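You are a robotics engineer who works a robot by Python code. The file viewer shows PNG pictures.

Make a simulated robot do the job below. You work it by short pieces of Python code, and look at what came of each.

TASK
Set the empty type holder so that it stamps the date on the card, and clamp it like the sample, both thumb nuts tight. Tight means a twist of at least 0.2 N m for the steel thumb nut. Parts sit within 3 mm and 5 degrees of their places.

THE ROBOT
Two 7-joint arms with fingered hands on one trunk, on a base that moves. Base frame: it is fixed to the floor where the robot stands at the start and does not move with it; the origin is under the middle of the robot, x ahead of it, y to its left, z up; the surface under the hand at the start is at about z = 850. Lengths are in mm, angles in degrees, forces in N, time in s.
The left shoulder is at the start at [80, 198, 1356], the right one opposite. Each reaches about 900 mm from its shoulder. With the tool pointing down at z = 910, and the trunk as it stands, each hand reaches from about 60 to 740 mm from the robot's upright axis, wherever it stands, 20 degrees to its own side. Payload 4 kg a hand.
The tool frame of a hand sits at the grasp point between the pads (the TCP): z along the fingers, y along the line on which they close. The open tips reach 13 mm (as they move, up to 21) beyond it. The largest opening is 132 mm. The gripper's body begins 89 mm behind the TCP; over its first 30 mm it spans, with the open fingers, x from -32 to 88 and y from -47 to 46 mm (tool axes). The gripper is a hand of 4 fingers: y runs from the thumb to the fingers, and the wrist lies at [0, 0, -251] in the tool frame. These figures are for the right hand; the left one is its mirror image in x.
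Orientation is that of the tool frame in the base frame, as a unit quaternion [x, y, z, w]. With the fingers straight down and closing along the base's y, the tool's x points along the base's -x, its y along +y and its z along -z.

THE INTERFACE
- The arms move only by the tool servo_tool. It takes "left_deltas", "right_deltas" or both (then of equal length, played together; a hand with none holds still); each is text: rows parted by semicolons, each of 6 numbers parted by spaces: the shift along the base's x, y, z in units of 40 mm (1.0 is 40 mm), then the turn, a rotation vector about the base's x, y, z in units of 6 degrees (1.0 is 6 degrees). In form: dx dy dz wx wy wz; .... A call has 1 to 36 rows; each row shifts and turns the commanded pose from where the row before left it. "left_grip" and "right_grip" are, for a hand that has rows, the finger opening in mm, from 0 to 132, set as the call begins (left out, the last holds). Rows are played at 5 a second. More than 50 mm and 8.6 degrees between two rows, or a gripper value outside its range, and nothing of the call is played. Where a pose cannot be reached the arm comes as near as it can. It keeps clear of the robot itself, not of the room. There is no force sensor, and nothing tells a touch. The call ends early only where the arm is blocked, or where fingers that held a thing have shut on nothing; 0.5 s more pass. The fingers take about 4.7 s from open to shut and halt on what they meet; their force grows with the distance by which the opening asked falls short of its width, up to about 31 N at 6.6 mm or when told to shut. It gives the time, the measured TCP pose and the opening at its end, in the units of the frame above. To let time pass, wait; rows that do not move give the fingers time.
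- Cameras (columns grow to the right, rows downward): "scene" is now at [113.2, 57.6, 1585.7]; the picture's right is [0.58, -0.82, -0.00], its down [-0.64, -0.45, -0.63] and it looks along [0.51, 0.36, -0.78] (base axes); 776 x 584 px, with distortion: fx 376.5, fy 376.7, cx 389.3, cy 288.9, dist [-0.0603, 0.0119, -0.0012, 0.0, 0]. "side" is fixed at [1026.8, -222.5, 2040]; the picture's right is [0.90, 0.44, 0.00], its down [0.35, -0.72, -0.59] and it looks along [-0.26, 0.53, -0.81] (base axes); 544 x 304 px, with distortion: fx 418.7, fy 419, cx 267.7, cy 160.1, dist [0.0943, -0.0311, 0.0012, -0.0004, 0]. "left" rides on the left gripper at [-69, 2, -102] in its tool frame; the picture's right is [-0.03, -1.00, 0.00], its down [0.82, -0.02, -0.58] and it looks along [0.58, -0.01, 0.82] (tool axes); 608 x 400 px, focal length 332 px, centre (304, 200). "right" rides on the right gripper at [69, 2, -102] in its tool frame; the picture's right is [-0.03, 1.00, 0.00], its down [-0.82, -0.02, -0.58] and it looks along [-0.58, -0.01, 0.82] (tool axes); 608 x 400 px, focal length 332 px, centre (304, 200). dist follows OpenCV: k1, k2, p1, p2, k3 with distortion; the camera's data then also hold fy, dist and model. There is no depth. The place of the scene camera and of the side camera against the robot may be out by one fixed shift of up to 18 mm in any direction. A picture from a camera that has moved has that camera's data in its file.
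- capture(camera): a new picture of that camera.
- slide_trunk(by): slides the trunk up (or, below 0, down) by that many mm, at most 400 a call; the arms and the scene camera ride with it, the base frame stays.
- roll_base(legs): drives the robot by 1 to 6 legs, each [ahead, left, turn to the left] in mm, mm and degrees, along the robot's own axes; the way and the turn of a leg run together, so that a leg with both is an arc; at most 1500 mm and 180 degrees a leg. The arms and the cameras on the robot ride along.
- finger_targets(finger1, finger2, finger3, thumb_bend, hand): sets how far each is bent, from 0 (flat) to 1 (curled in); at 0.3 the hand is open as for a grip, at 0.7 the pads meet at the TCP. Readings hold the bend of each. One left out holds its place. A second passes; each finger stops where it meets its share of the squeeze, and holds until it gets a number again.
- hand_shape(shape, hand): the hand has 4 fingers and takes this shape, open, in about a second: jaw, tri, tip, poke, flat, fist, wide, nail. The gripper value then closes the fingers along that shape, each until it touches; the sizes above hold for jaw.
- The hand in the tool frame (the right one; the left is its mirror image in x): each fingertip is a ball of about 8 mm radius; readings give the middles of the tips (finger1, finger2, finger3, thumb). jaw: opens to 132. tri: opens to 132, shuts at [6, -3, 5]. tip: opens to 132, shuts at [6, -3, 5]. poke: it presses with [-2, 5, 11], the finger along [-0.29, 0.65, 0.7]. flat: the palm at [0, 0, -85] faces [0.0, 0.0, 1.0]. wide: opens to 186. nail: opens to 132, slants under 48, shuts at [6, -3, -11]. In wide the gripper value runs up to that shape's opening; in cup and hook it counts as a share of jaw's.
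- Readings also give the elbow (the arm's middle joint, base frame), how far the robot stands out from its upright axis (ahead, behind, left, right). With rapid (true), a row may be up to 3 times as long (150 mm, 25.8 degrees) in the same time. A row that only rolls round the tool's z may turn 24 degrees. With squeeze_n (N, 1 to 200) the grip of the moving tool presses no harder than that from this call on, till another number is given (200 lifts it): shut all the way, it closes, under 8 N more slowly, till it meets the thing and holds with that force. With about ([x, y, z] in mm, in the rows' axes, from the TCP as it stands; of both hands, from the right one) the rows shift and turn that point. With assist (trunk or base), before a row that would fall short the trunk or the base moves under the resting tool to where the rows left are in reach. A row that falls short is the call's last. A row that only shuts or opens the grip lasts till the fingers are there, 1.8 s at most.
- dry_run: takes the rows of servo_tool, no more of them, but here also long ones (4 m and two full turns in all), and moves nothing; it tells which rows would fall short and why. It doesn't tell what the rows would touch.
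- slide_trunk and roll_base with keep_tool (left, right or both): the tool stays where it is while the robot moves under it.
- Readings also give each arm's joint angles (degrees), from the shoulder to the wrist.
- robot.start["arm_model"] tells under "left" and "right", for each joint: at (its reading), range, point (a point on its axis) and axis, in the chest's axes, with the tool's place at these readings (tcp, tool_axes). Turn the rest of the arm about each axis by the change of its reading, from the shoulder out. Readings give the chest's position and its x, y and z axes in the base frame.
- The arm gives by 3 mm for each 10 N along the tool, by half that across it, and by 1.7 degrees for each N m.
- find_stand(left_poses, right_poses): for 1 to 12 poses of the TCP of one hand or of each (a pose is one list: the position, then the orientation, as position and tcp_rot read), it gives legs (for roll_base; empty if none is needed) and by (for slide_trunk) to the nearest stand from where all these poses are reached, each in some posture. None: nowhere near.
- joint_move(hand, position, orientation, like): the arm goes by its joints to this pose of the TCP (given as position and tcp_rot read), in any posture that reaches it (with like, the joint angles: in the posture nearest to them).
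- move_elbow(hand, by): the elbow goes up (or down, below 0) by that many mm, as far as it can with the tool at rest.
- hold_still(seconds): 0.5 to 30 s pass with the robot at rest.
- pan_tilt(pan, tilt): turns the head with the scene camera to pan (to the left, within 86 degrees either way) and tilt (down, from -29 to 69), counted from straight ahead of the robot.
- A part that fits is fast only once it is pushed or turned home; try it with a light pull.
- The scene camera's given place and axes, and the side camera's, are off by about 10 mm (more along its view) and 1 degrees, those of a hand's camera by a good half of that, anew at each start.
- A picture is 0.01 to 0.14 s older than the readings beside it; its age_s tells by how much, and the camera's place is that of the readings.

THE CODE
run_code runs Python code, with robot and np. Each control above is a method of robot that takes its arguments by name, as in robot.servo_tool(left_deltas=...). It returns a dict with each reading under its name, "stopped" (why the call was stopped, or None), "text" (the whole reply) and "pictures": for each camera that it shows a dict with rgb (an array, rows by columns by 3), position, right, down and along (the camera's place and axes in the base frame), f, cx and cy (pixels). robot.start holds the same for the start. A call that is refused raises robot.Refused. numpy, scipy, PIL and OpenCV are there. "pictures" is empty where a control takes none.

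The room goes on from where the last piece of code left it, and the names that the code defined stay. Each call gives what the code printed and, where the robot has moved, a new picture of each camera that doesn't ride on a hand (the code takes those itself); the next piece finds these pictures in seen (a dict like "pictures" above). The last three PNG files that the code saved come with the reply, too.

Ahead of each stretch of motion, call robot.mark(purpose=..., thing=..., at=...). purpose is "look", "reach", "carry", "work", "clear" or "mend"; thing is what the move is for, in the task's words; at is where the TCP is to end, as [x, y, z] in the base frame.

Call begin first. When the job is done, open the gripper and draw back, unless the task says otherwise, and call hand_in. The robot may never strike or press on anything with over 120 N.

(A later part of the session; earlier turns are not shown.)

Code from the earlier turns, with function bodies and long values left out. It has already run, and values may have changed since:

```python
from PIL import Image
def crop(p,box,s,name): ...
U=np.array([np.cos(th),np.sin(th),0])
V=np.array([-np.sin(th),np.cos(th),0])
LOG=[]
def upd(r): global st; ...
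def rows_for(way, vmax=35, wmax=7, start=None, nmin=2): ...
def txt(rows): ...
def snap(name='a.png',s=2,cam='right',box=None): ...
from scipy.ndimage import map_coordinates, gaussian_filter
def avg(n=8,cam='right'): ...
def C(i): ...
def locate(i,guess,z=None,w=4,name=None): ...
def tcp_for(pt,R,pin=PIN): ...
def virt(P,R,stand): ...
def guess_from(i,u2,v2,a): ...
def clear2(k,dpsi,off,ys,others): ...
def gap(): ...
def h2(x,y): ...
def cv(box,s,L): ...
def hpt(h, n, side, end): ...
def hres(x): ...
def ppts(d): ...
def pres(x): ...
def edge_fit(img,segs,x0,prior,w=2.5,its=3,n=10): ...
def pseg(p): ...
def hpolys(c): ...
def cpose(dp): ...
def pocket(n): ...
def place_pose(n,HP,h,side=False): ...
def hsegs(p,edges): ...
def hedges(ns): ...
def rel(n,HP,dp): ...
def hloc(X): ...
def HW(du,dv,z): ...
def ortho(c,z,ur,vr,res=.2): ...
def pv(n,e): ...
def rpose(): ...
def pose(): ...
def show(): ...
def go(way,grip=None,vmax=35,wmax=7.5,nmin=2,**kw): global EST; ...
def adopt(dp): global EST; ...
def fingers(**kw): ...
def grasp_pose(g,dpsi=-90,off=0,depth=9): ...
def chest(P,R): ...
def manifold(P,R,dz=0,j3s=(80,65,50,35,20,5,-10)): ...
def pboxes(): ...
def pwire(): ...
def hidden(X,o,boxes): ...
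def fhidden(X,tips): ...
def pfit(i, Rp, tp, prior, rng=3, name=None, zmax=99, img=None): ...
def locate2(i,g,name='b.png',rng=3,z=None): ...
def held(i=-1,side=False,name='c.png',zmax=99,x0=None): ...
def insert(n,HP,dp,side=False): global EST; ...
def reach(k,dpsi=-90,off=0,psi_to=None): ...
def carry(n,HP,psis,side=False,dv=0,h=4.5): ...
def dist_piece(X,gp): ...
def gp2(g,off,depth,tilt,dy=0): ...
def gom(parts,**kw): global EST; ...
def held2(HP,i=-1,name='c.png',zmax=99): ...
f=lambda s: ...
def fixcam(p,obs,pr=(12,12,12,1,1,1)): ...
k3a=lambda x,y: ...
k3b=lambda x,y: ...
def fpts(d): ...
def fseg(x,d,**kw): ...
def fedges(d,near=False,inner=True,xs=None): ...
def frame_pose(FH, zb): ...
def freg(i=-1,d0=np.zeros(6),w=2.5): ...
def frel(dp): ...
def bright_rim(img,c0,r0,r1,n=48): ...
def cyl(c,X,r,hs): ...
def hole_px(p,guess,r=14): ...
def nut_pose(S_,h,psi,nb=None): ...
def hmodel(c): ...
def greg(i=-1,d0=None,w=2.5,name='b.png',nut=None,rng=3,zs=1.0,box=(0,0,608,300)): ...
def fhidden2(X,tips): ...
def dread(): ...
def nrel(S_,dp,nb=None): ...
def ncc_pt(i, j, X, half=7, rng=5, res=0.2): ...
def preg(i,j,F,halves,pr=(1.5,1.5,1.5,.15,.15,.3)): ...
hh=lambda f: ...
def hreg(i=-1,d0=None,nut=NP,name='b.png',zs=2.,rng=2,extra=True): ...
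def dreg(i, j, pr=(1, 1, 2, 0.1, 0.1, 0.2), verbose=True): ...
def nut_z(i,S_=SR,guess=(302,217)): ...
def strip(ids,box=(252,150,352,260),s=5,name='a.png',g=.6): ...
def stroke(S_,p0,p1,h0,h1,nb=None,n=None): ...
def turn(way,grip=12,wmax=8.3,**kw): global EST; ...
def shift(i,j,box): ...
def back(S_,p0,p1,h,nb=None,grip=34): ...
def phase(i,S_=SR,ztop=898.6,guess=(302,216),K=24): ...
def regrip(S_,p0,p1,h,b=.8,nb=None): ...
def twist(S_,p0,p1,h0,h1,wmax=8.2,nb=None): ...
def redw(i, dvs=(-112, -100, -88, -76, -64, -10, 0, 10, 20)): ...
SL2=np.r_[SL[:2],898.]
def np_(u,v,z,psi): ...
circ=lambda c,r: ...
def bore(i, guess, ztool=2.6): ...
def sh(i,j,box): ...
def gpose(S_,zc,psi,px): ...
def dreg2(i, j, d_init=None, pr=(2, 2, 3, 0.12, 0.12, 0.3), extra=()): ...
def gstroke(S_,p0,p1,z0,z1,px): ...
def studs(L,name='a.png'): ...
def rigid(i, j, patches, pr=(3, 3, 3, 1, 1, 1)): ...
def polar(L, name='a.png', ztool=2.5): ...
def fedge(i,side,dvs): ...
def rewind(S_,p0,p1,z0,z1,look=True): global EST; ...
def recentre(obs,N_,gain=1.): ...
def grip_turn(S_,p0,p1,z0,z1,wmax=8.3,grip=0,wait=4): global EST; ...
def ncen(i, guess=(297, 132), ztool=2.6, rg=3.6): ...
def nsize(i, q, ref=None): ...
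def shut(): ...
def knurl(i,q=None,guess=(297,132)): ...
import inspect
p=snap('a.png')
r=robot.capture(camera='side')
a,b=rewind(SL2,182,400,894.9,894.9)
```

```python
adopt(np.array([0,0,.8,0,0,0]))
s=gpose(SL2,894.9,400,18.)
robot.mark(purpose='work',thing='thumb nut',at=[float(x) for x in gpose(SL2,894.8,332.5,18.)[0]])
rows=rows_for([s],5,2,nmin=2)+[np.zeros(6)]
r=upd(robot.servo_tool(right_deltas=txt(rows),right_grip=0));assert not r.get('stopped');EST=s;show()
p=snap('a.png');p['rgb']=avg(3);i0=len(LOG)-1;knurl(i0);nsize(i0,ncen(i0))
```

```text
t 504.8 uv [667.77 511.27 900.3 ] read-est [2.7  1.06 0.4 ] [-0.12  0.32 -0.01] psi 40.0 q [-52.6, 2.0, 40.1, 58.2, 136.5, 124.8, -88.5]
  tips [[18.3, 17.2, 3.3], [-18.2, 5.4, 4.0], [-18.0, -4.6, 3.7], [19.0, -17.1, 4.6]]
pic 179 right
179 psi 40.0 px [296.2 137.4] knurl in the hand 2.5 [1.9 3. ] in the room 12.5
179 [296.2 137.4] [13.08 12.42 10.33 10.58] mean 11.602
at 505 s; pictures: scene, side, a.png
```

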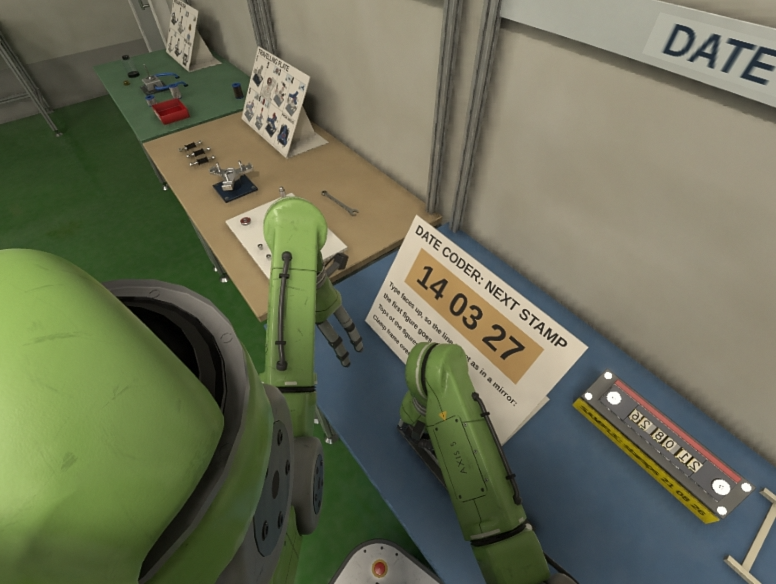

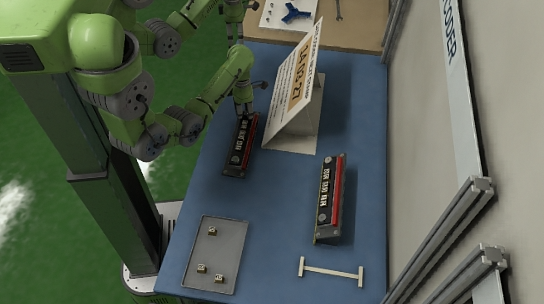

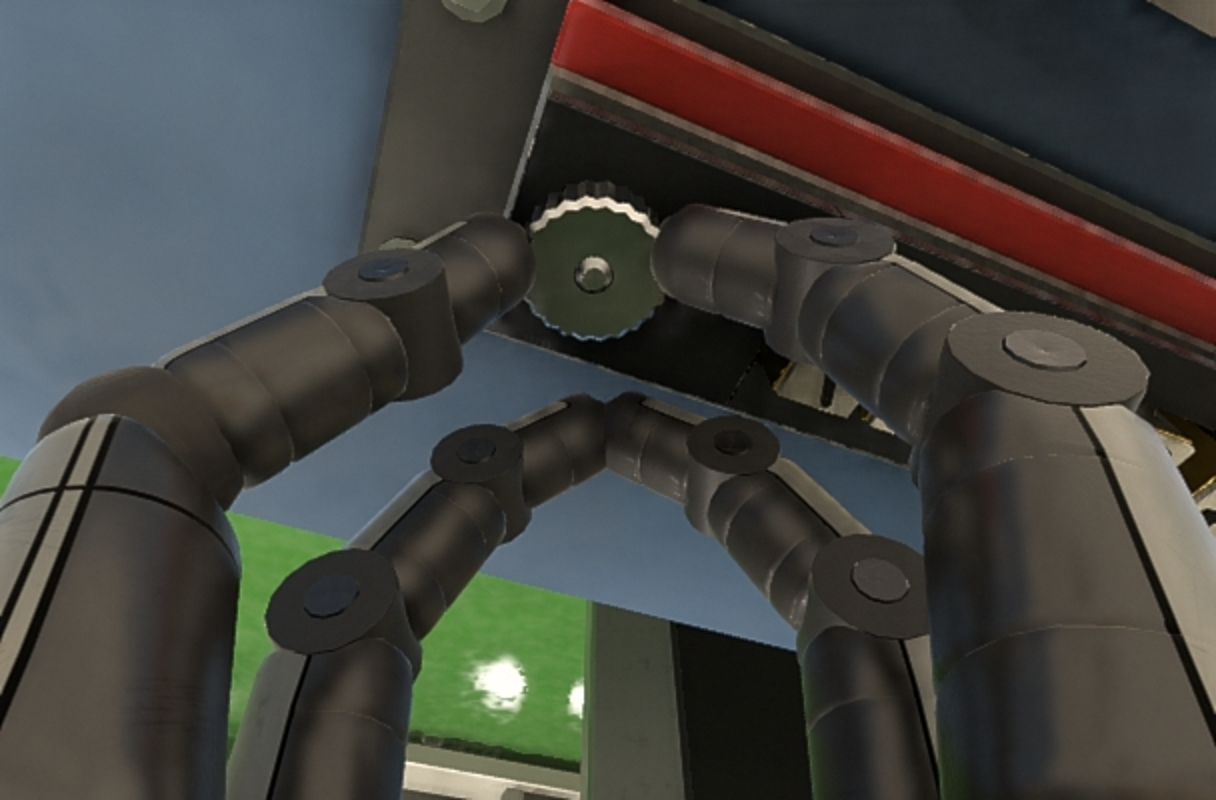

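```python
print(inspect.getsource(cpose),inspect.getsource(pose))
adopt(np.r_[1.2*U+.6*V,0,0,0])
i=grip_turn(SL2,400,377.5,894.9,894.85,grip=None,wait=0);knurl(i)
```

```text
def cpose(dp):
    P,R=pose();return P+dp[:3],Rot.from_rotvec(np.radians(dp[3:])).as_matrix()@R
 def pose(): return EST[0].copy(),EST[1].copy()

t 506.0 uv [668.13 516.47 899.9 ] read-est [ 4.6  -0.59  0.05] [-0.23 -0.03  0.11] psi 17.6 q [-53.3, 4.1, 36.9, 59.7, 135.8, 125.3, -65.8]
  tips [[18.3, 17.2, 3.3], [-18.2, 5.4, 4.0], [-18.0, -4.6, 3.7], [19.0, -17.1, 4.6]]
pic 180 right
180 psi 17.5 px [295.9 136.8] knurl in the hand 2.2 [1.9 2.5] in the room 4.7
at 506 s; pictures: scene, side, b.png
```

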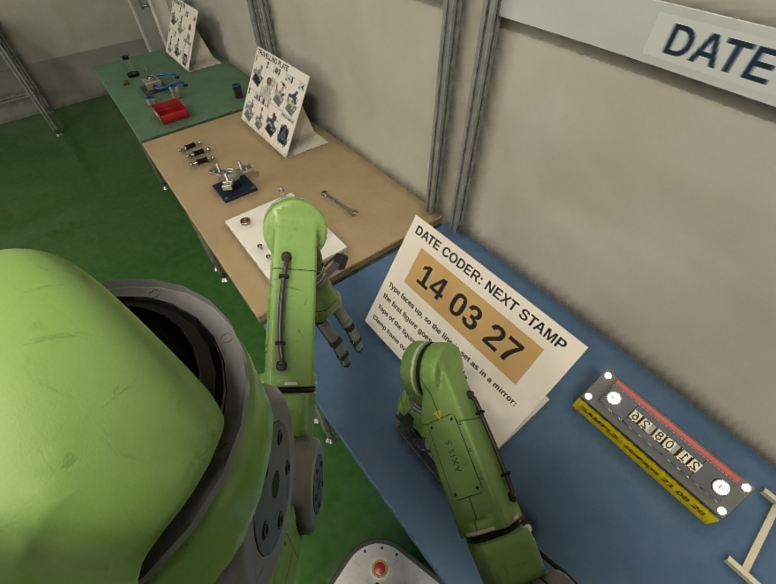

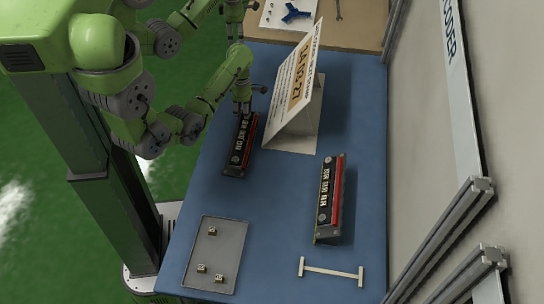

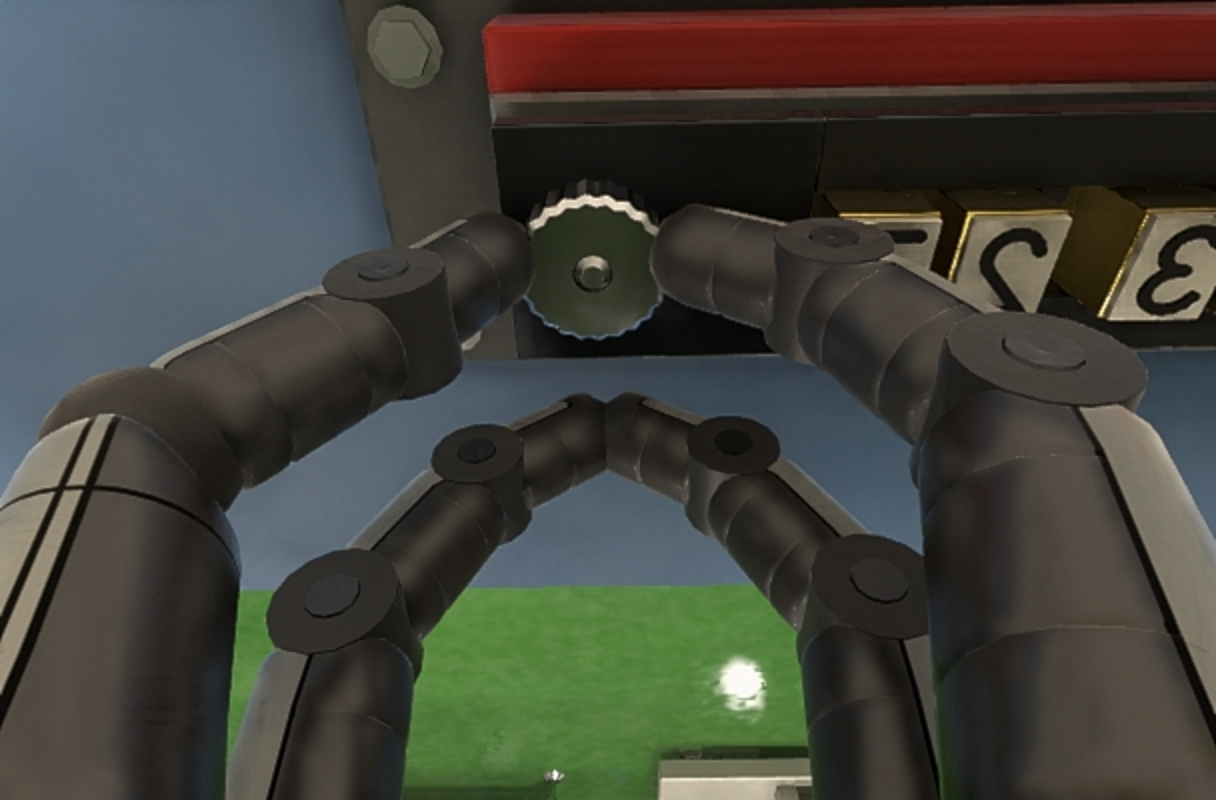

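```python
i=grip_turn(SL2,377.5,310,894.85,894.75,grip=None,wait=0);knurl(i)
strip([179,180,i],(247,85,347,185),4,'a.png')
```

```text
t 508.3 uv [676.34 534.82 898.9 ] read-est [ 2.11  0.86 -0.85] [ 0.1  -0.05  0.46] psi 310.5 q [-52.9, 12.1, 26.8, 62.0, 135.7, 125.6, 0.7]
  tips [[18.3, 17.2, 3.3], [-18.2, 5.4, 4.0], [-18.0, -4.6, 3.7], [18.4, -17.3, 4.3]]
pic 181 right
181 psi 310.0 px [296.  132.8] knurl in the hand 0.2 [14.5  0.9] in the room 10.2
at 508 s; pictures: scene, side, b.png, a.png
```

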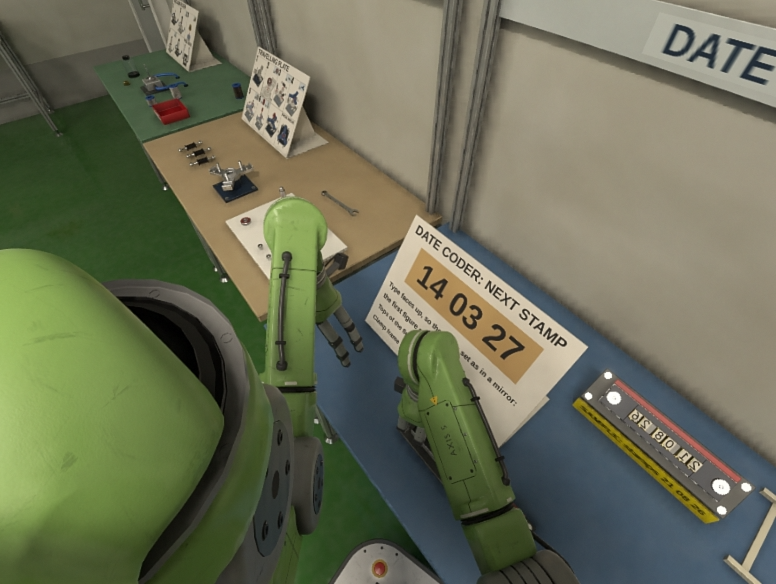

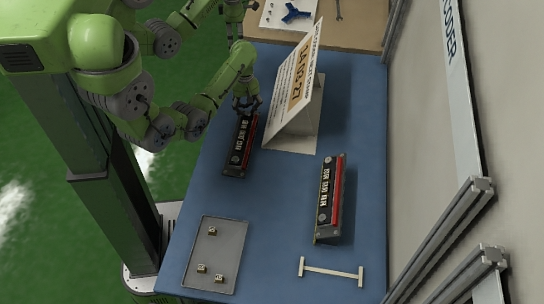

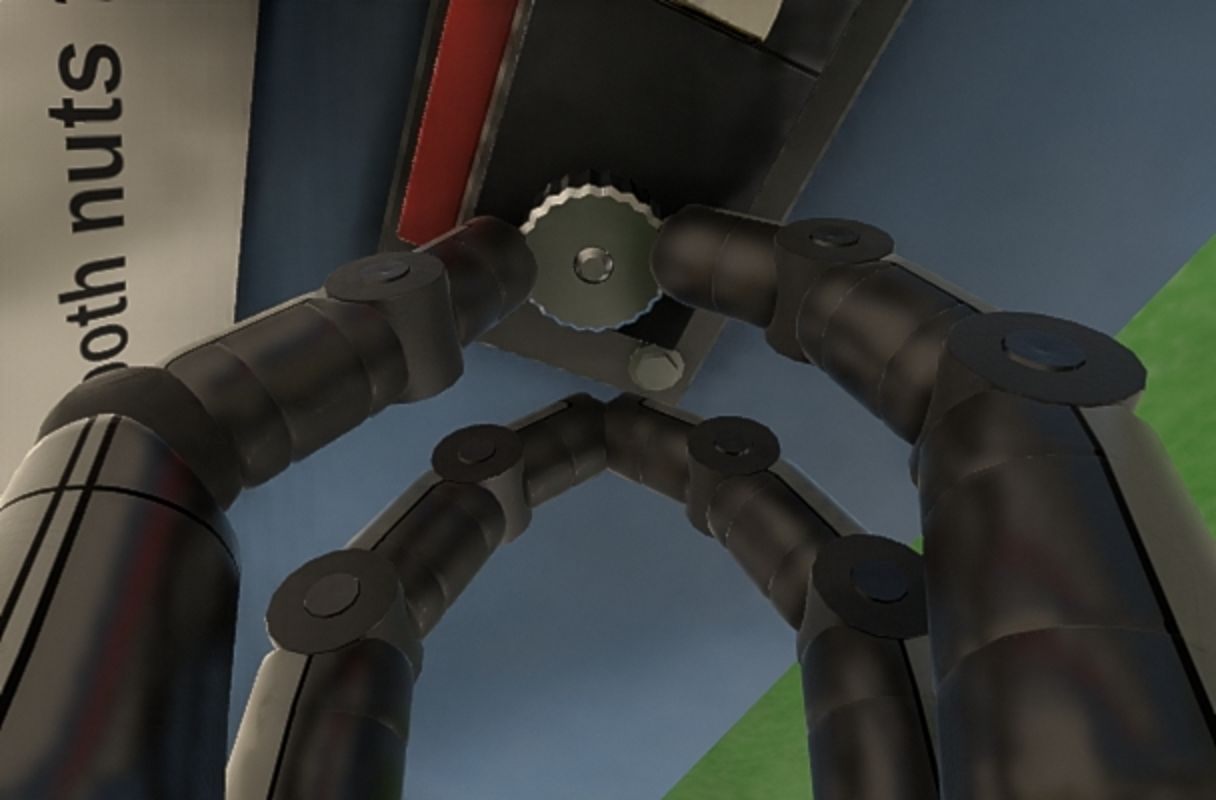

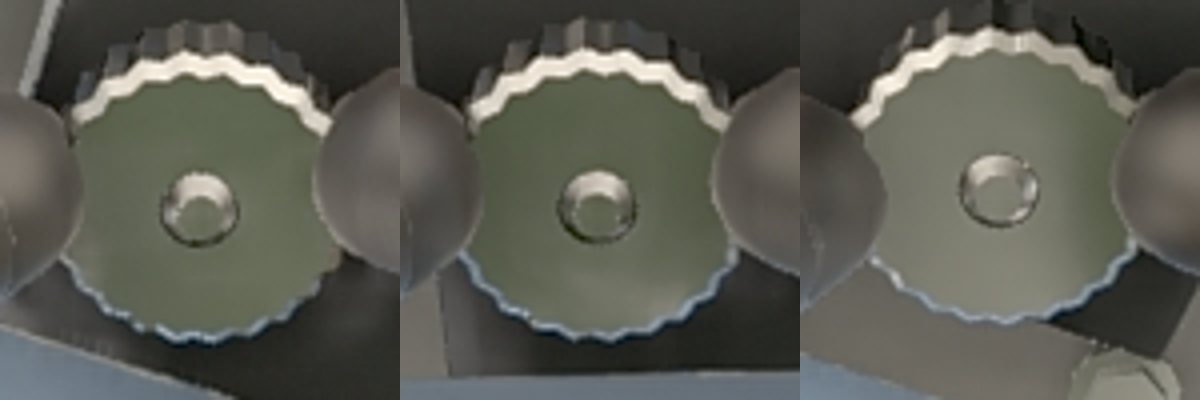

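```python
i=grip_turn(SL2,310,287.5,894.75,894.75,grip=None,wait=0,wmax=6);knurl(i)
strip([180,181,i],(247,85,347,185),4,'a.png')
```

```text
t 509.7 uv [682.81 535.97 899.2 ] read-est [ 1.73  0.47 -0.55] [ 0.05 -0.32  0.32] psi 287.8 q [-52.4, 13.9, 24.1, 63.1, 135.4, 125.8, 22.6]
  tips [[18.3, 17.2, 3.3], [-18.2, 5.4, 4.0], [-18.0, -4.6, 3.7], [17.1, -17.2, 4.6]]
pic 182 right
182 psi 287.5 px [296.1 132.6] knurl in the hand 3.5 [3.5 3.5] in the room 6.0
at 510 s; pictures: scene, side, b.png, a.png
```

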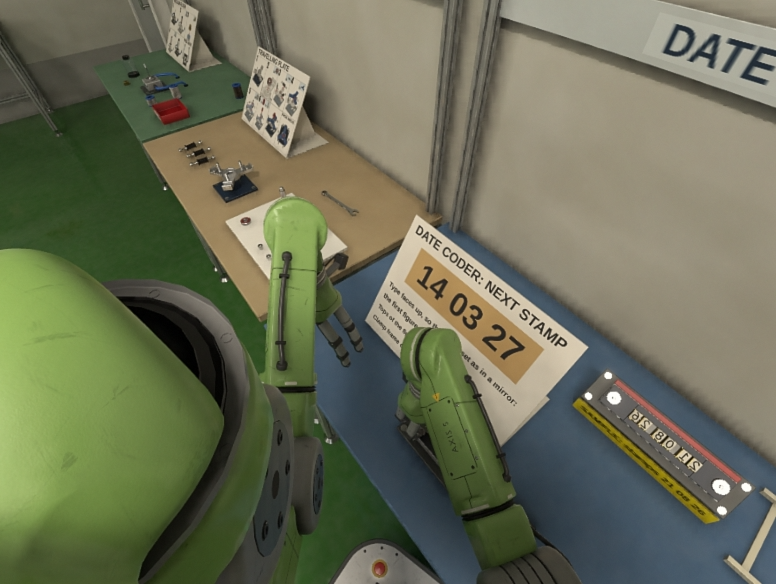

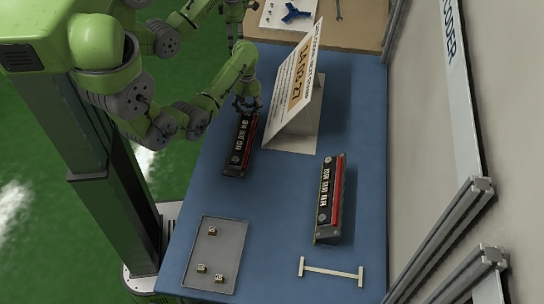

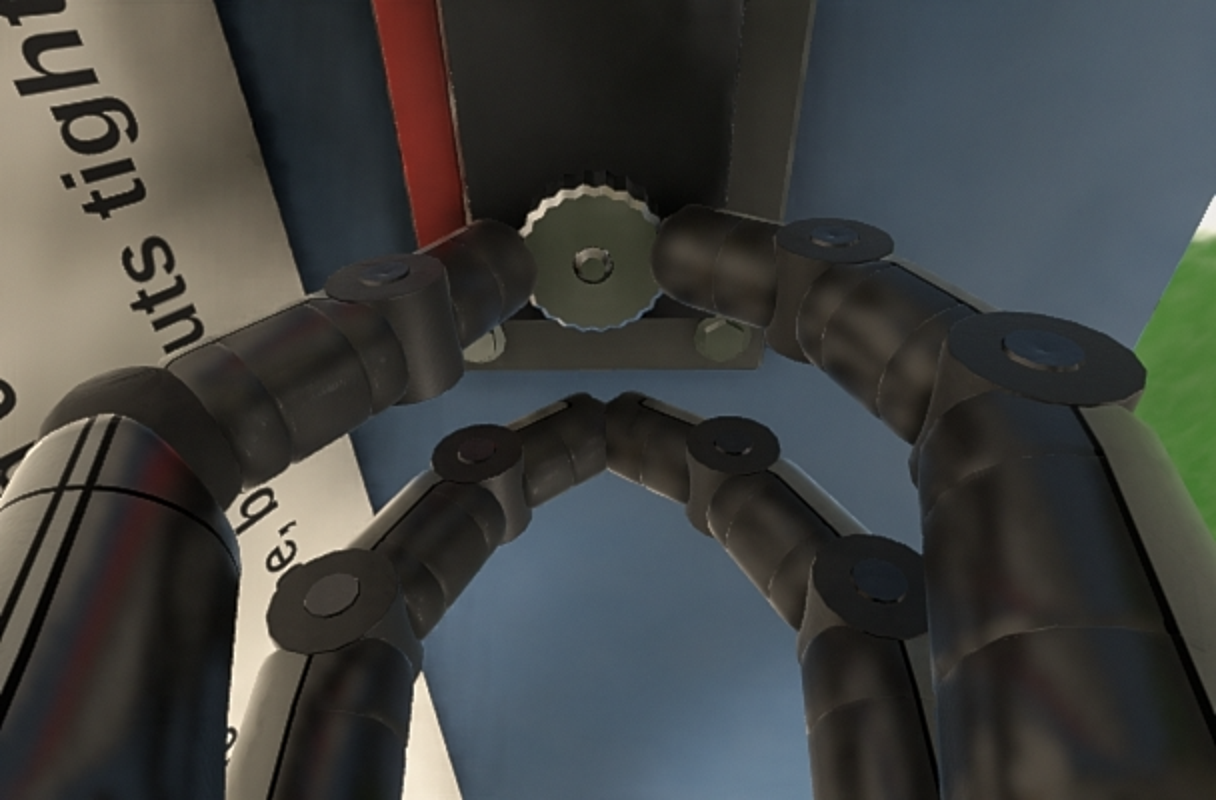

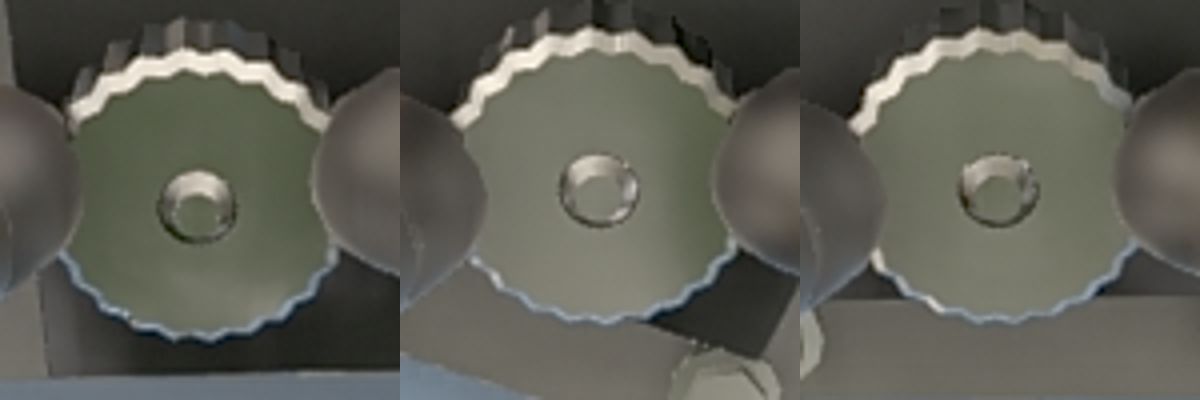

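```python
i=grip_turn(SL2,287.5,265,894.75,894.75,grip=None,wait=0,wmax=6);knurl(i)
strip([181,182,i],(247,85,347,185),4,'a.png')
```

```text
t 511.1 uv [689.36 533.77 899.2 ] read-est [ 1.35 -0.53 -0.55] [-0.18 -0.32  0.7 ] psi 265.7 q [-51.6, 15.4, 21.8, 64.1, 134.9, 126.5, 43.5]
  tips [[18.3, 17.2, 3.3], [-18.2, 5.4, 4.0], [-18.0, -4.6, 3.7], [17.1, -17.2, 4.6]]
pic 183 right
183 psi 265.0 px [296.1 133.2] knurl in the hand 9.4 [9.1 9.7] in the room 4.4
at 511 s; pictures: scene, side, b.png, a.png
```

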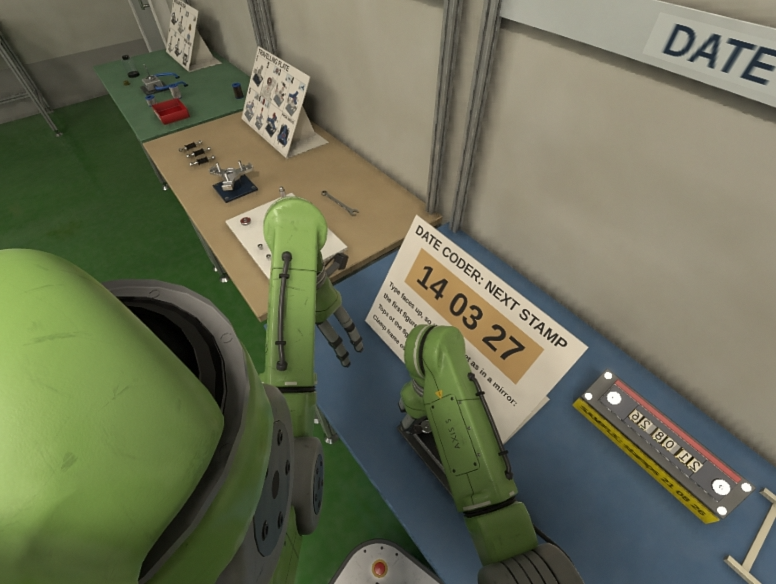

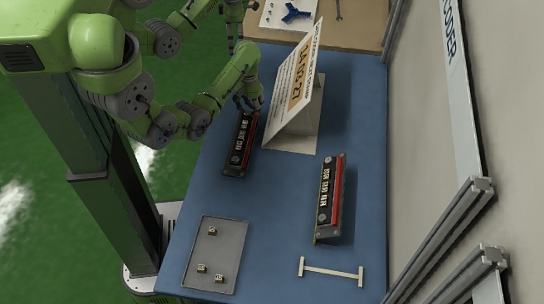

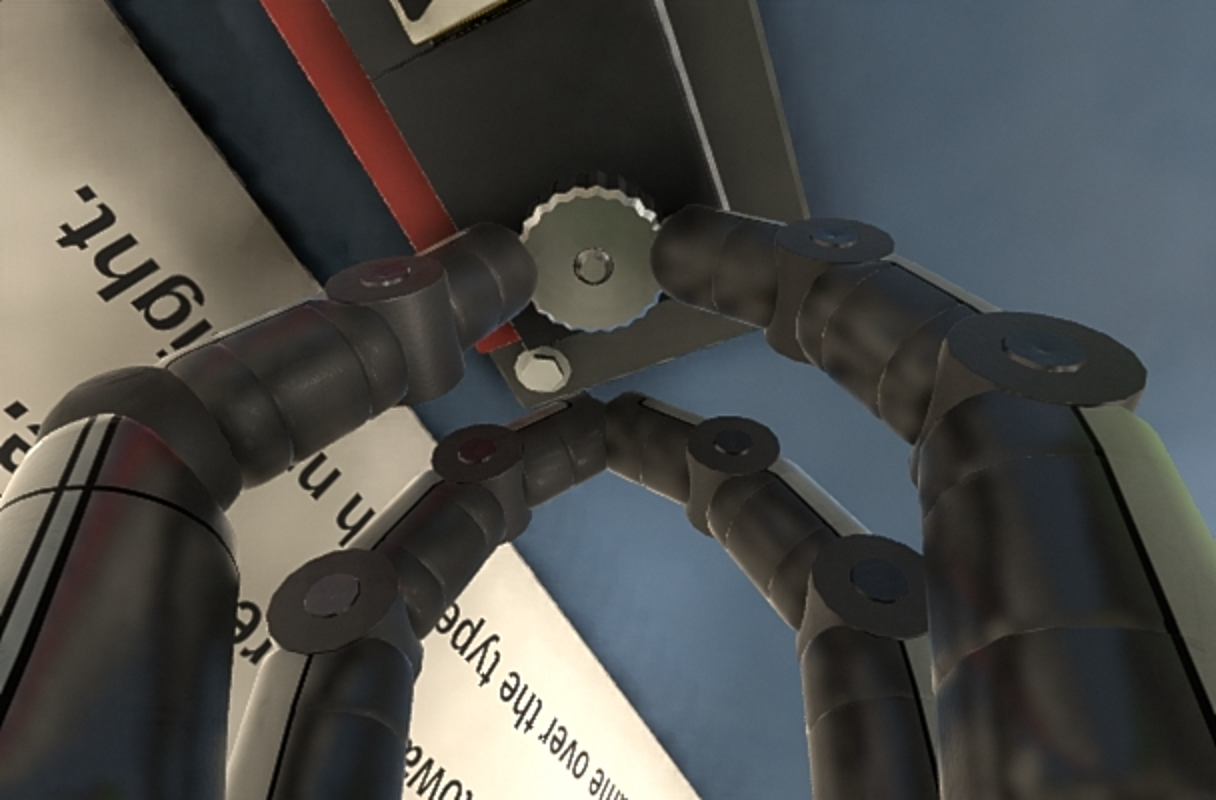

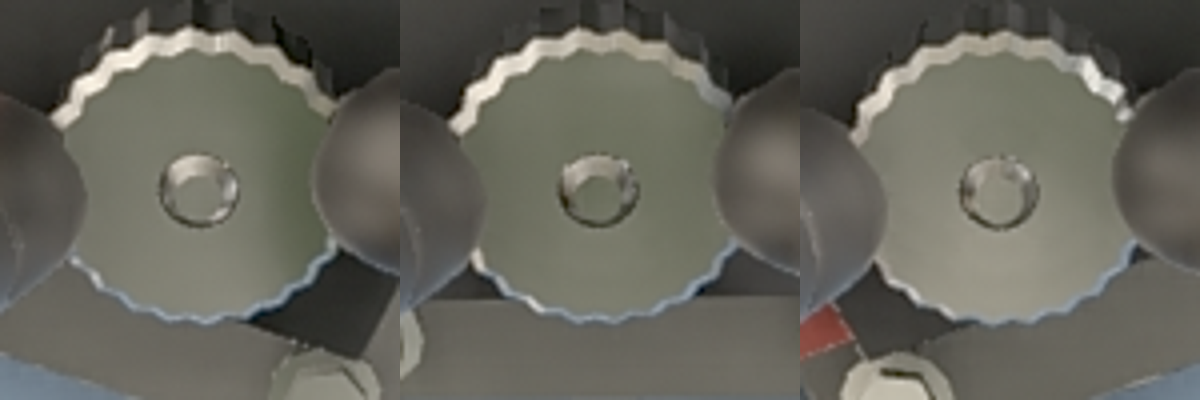

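```python
i=grip_turn(SL2,265,254,894.75,894.75,grip=None,wait=0,wmax=4);knurl(i)
strip([182,183,i],(217,85,377,185),3,'a.png')
def shift2(i,j,box):
    x0,y0,x1,y1=box;xx,yy=np.meshgrid(np.arange(x0,x1),np.arange(y0,y1))
    g=[gaussian_filter(np.log(np.clip(LOG[k]['rgb'].astype(float).mean(2),0,None)+10),.8) for k in(i,j)];g=[np.hypot(*np.gradient(a)) for a in g]
    ref=map_coordinates(g[0],[yy.ravel(),xx.ravel()],order=1);best=(-9,0,0)
    for dx in np.arange(-4,4.01,.25):
        for dy in np.arange(-9,9.01,.25):
            v=map_coordinates(g[1],[yy.ravel()+dy,xx.ravel()+dx],order=1);c=np.corrcoef(ref,v)[0,1]
            if c>best[0]: best=(c,dx,dy)
    return np.round(best,2)
for k in (179,180,181,182,183,i): print(k,'thumb',shift2(176,k,(175,122,208,147)),'finger',shift2(176,k,(402,108,432,128)))
```

```text
t 512.4 uv [692.45 533.29 899.2 ] read-est [ 1.36  0.54 -0.55] [-0.21 -0.3   0.73] psi 254.7 q [-51.1, 15.8, 20.7, 64.9, 134.8, 126.7, 54.0]
  tips [[18.3, 17.2, 3.3], [-18.2, 5.4, 4.0], [-18.0, -4.6, 3.7], [17.1, -17.2, 4.6]]
pic 184 right
184 psi 254.0 px [296.6 133.2] knurl in the hand 11.3 [11.1 11.5] in the room 10.3
179 thumb [ 0.46  0.25 -0.5 ] finger [0.36 0.   0.75]
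180 thumb [ 0.38 -0.25 -1.  ] finger [ 0.37 -1.    0.5 ]
181 thumb [0.5  1.5  0.75] finger [ 0.75 -0.75  0.25]
182 thumb [0.19 1.25 1.5 ] finger [0.67 0.25 0.5 ]
183 thumb [0.15 4.   2.  ] finger [ 0.68 -0.5   0.  ]
184 thumb [ 0.08 -4.    1.5 ] finger [ 0.58 -0.25  0.  ]
at 512 s; pictures: scene, side, b.png, a.png
```

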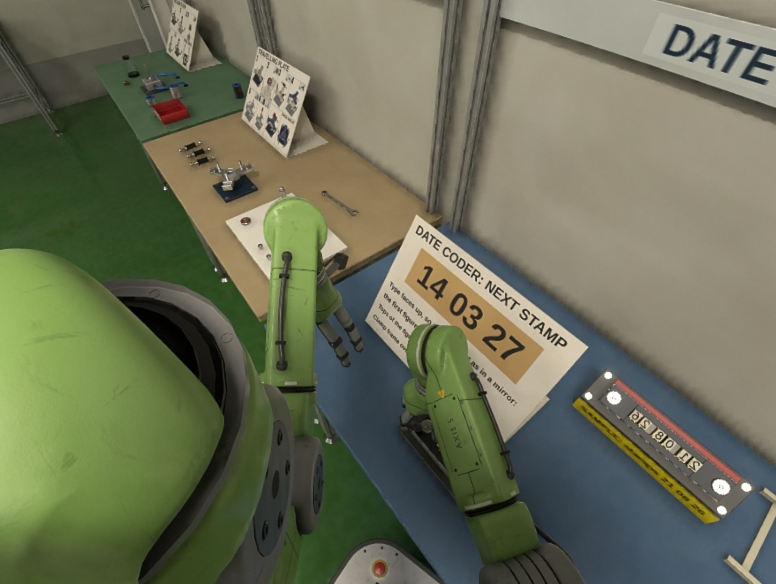

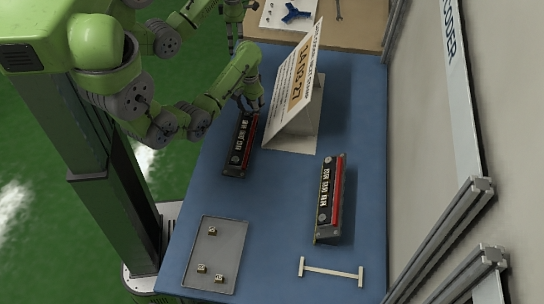

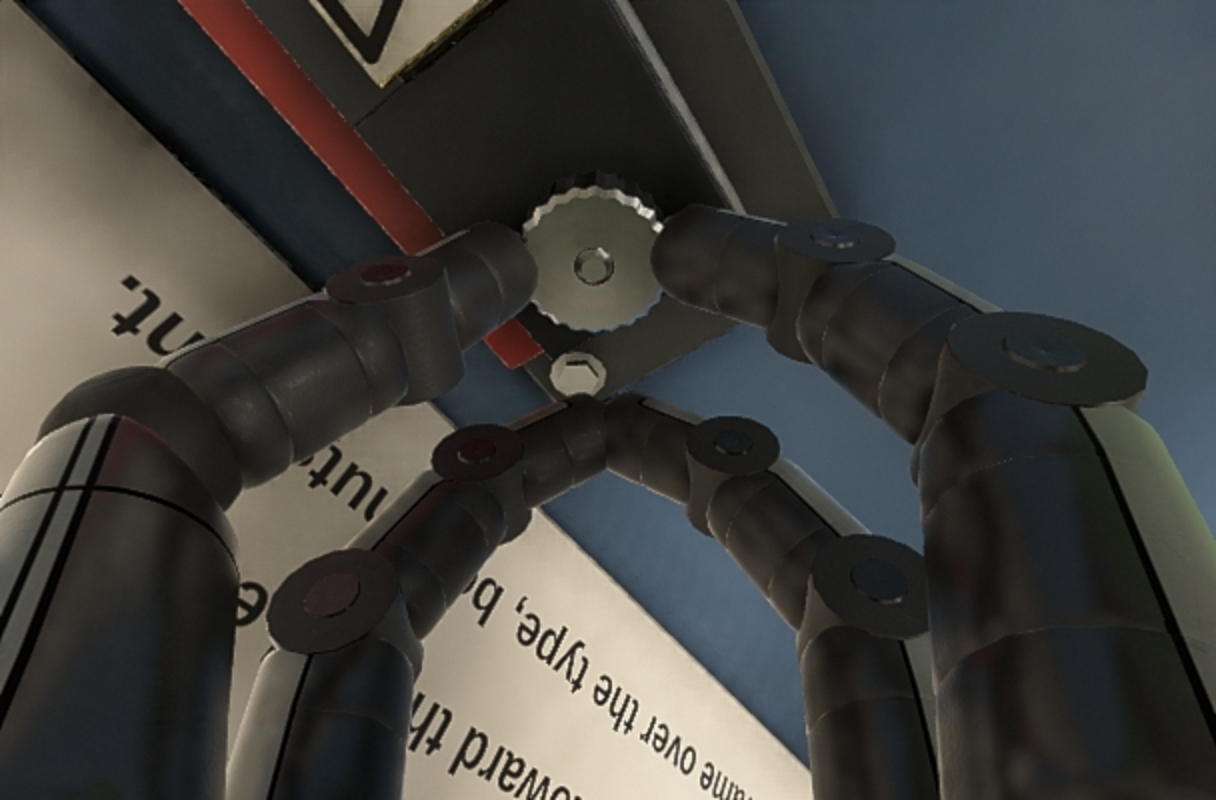

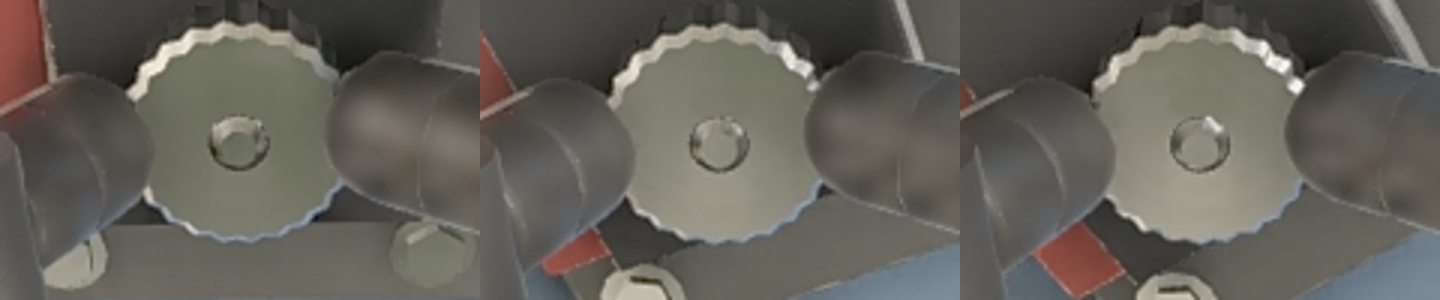

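```python
M=Image.new('RGB',(1216,800))
for k,i_ in enumerate((172,184,171,183)): M.paste(Image.fromarray(np.clip(LOG[i_]['rgb'],0,255).astype(np.uint8)),((k%2)*608,(k//2)*400))
M.save('a.png')
rigid(184,172,[((20,110,105,172),'card'),((165,215,212,260),'card'),((205,290,300,395),'card'),((100,5,205,115),886.)])
rigid(183,171,[((35,80,110,150),'card'),((165,215,205,260),'card'),((205,310,290,395),'card'),((135,5,215,115),886.)])
rigid(183,184,[((20,80,110,150),'card'),((165,215,205,260),'card'),((205,310,290,395),'card'),((135,5,215,115),886.)])
```

```text
184 172 shift [0.27 0.6  1.54] turn [-0.25  0.56 -0.88] sd [0.01 0.   0.02 0.01 0.01 0.  ]
183 171 shift [ 0.57  0.14 -0.83] turn [ 0.47 -0.59 -0.95] sd [0.   0.   0.02 0.01 0.01 0.  ]
183 184 shift [0.27 0.1  1.1 ] turn [-0.11  0.75  0.02] sd [0.01 0.   0.02 0.01 0.01 0.  ]
at 512 s; pictures: a.png
```

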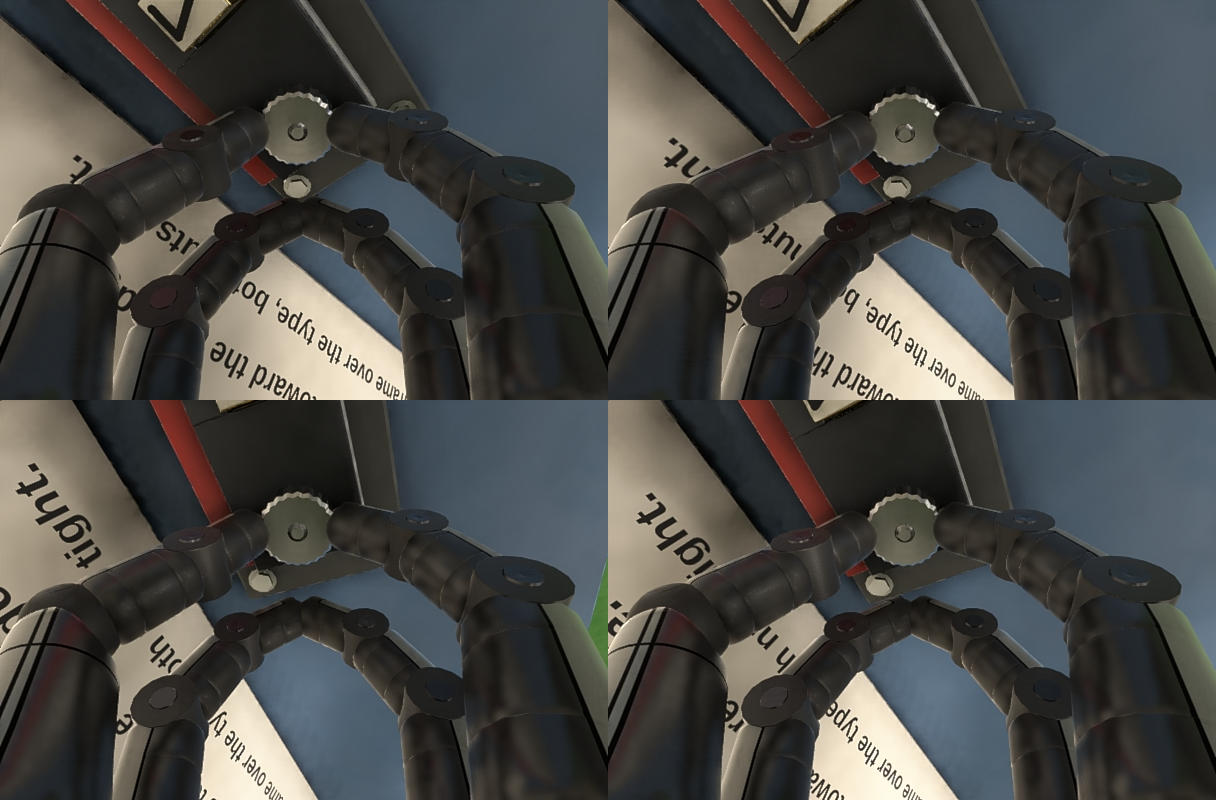

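```python
i=grip_turn(SL2,254,242,894.75,894.75,grip=None,wait=0,wmax=4);knurl(i)
strip([183,184,i],(217,85,377,185),3,'a.png')
```

```text
t 513.9 uv [692.91 526.6  898.6 ] read-est [-1.14 -3.83 -1.15] [-0.71 -0.16  0.26] psi 242.3 q [-50.8, 15.7, 19.9, 66.0, 134.2, 127.9, 65.5]
  tips [[18.8, 15.9, 3.9], [-18.2, 5.4, 4.0], [-18.0, -4.6, 3.7], [19.2, -15.0, 3.6]]
pic 185 right
code157:6: RuntimeWarning: invalid value encountered in divide
  e=(rr[m,None]*d[m]**2).sum(0)/(d[m]**2).sum(0);e=e-np.polyval(np.polyfit(t,e,2),t);A=(e*np.exp(24j*t)).mean();out.append(A/abs(A))
code157:6: RuntimeWarning: invalid value encountered in scalar divide
  e=(rr[m,None]*d[m]**2).sum(0)/(d[m]**2).sum(0);e=e-np.polyval(np.polyfit(t,e,2),t);A=(e*np.exp(24j*t)).mean();out.append(A/abs(A))
185 psi 242.0 px [287.4 134.9] knurl in the hand nan [nan nan] in the room nan
at 514 s; pictures: scene, side, b.png, a.png
```

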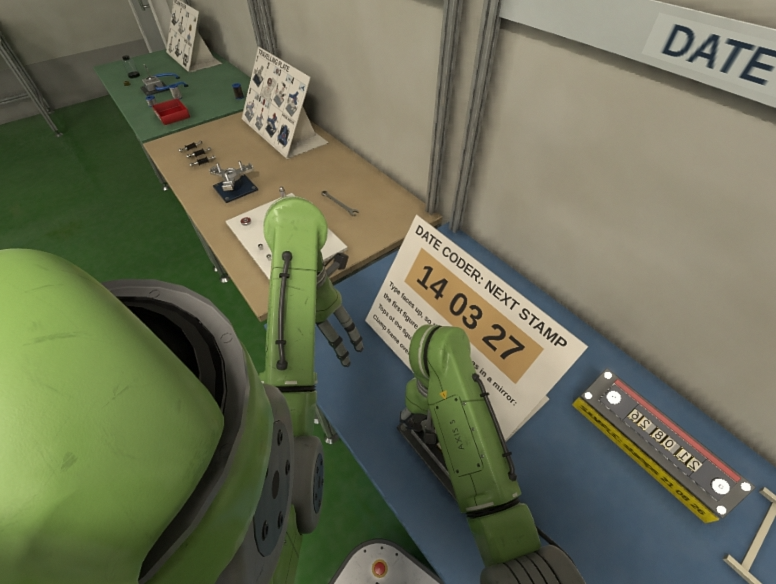

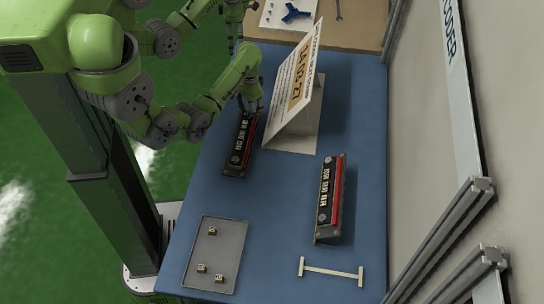

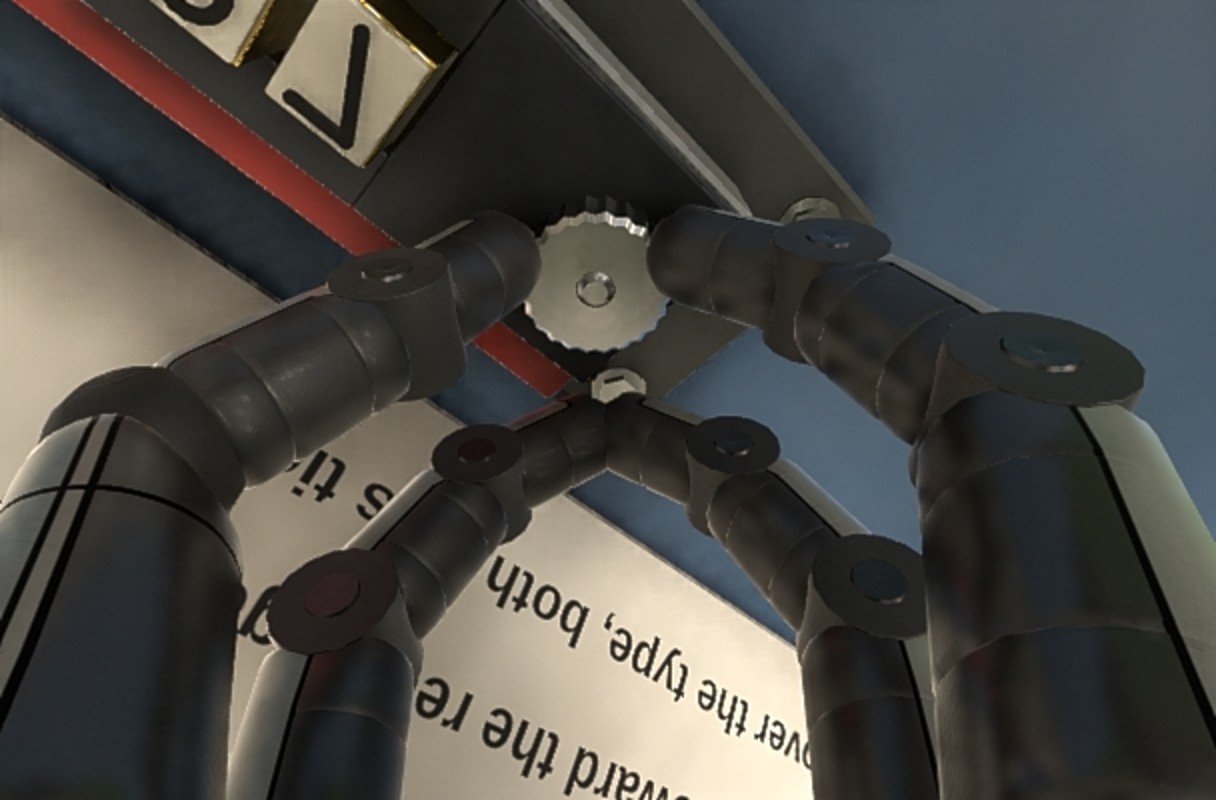

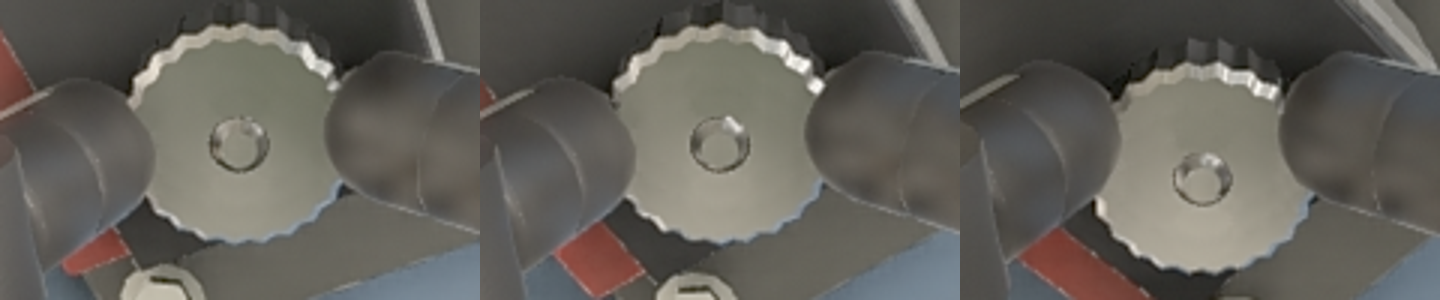

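```python
knurl(185,guess=(297,144))
robot.mark(purpose='clear',thing='thumb nut',at=[float(x) for x in EST[0]])
r=upd(robot.servo_tool(right_deltas=txt([np.zeros(6)]*3),right_grip=34));print(r.get('stopped'));show()
p=snap('a.png');p['rgb']=avg(4);i=len(LOG)-1
rigid(184,i,[((20,110,105,172),'card'),((165,215,212,260),'card'),((205,290,300,395),'card'),((100,5,205,115),886.)])
rigid(172,i,[((20,130,105,172),'card'),((165,215,212,260),'card'),((205,290,300,395),'card'),((60,5,205,115),886.)])
```

```text
185 psi 242.0 px [297.3 144.7] knurl in the hand 4.7 [4.7 4.6] in the room 6.7
None
t 515.8 uv [694.55 529.77 900.2 ] read-est [ 0.5  -0.66  0.45] [-0.24 -0.28  0.01] psi 242.0 q [-50.7, 15.6, 20.0, 66.4, 134.3, 127.6, 65.7]
  tips [[18.0, 27.2, 6.1], [-18.3, 26.2, 4.7], [-17.9, -25.2, 5.0], [18.4, -24.3, 5.1]]
pic 186 right
184 186 shift [-1.27 -0.79  2.13] turn [-0.27  0.56 -0.53] sd [0.01 0.   0.02 0.01 0.01 0.  ]
172 186 shift [-3.6   0.83  5.64] turn [-2.36  0.74 -1.12] sd [0.01 0.01 0.02 0.01 0.01 0.  ]
at 516 s; pictures: scene, side, a.png
```

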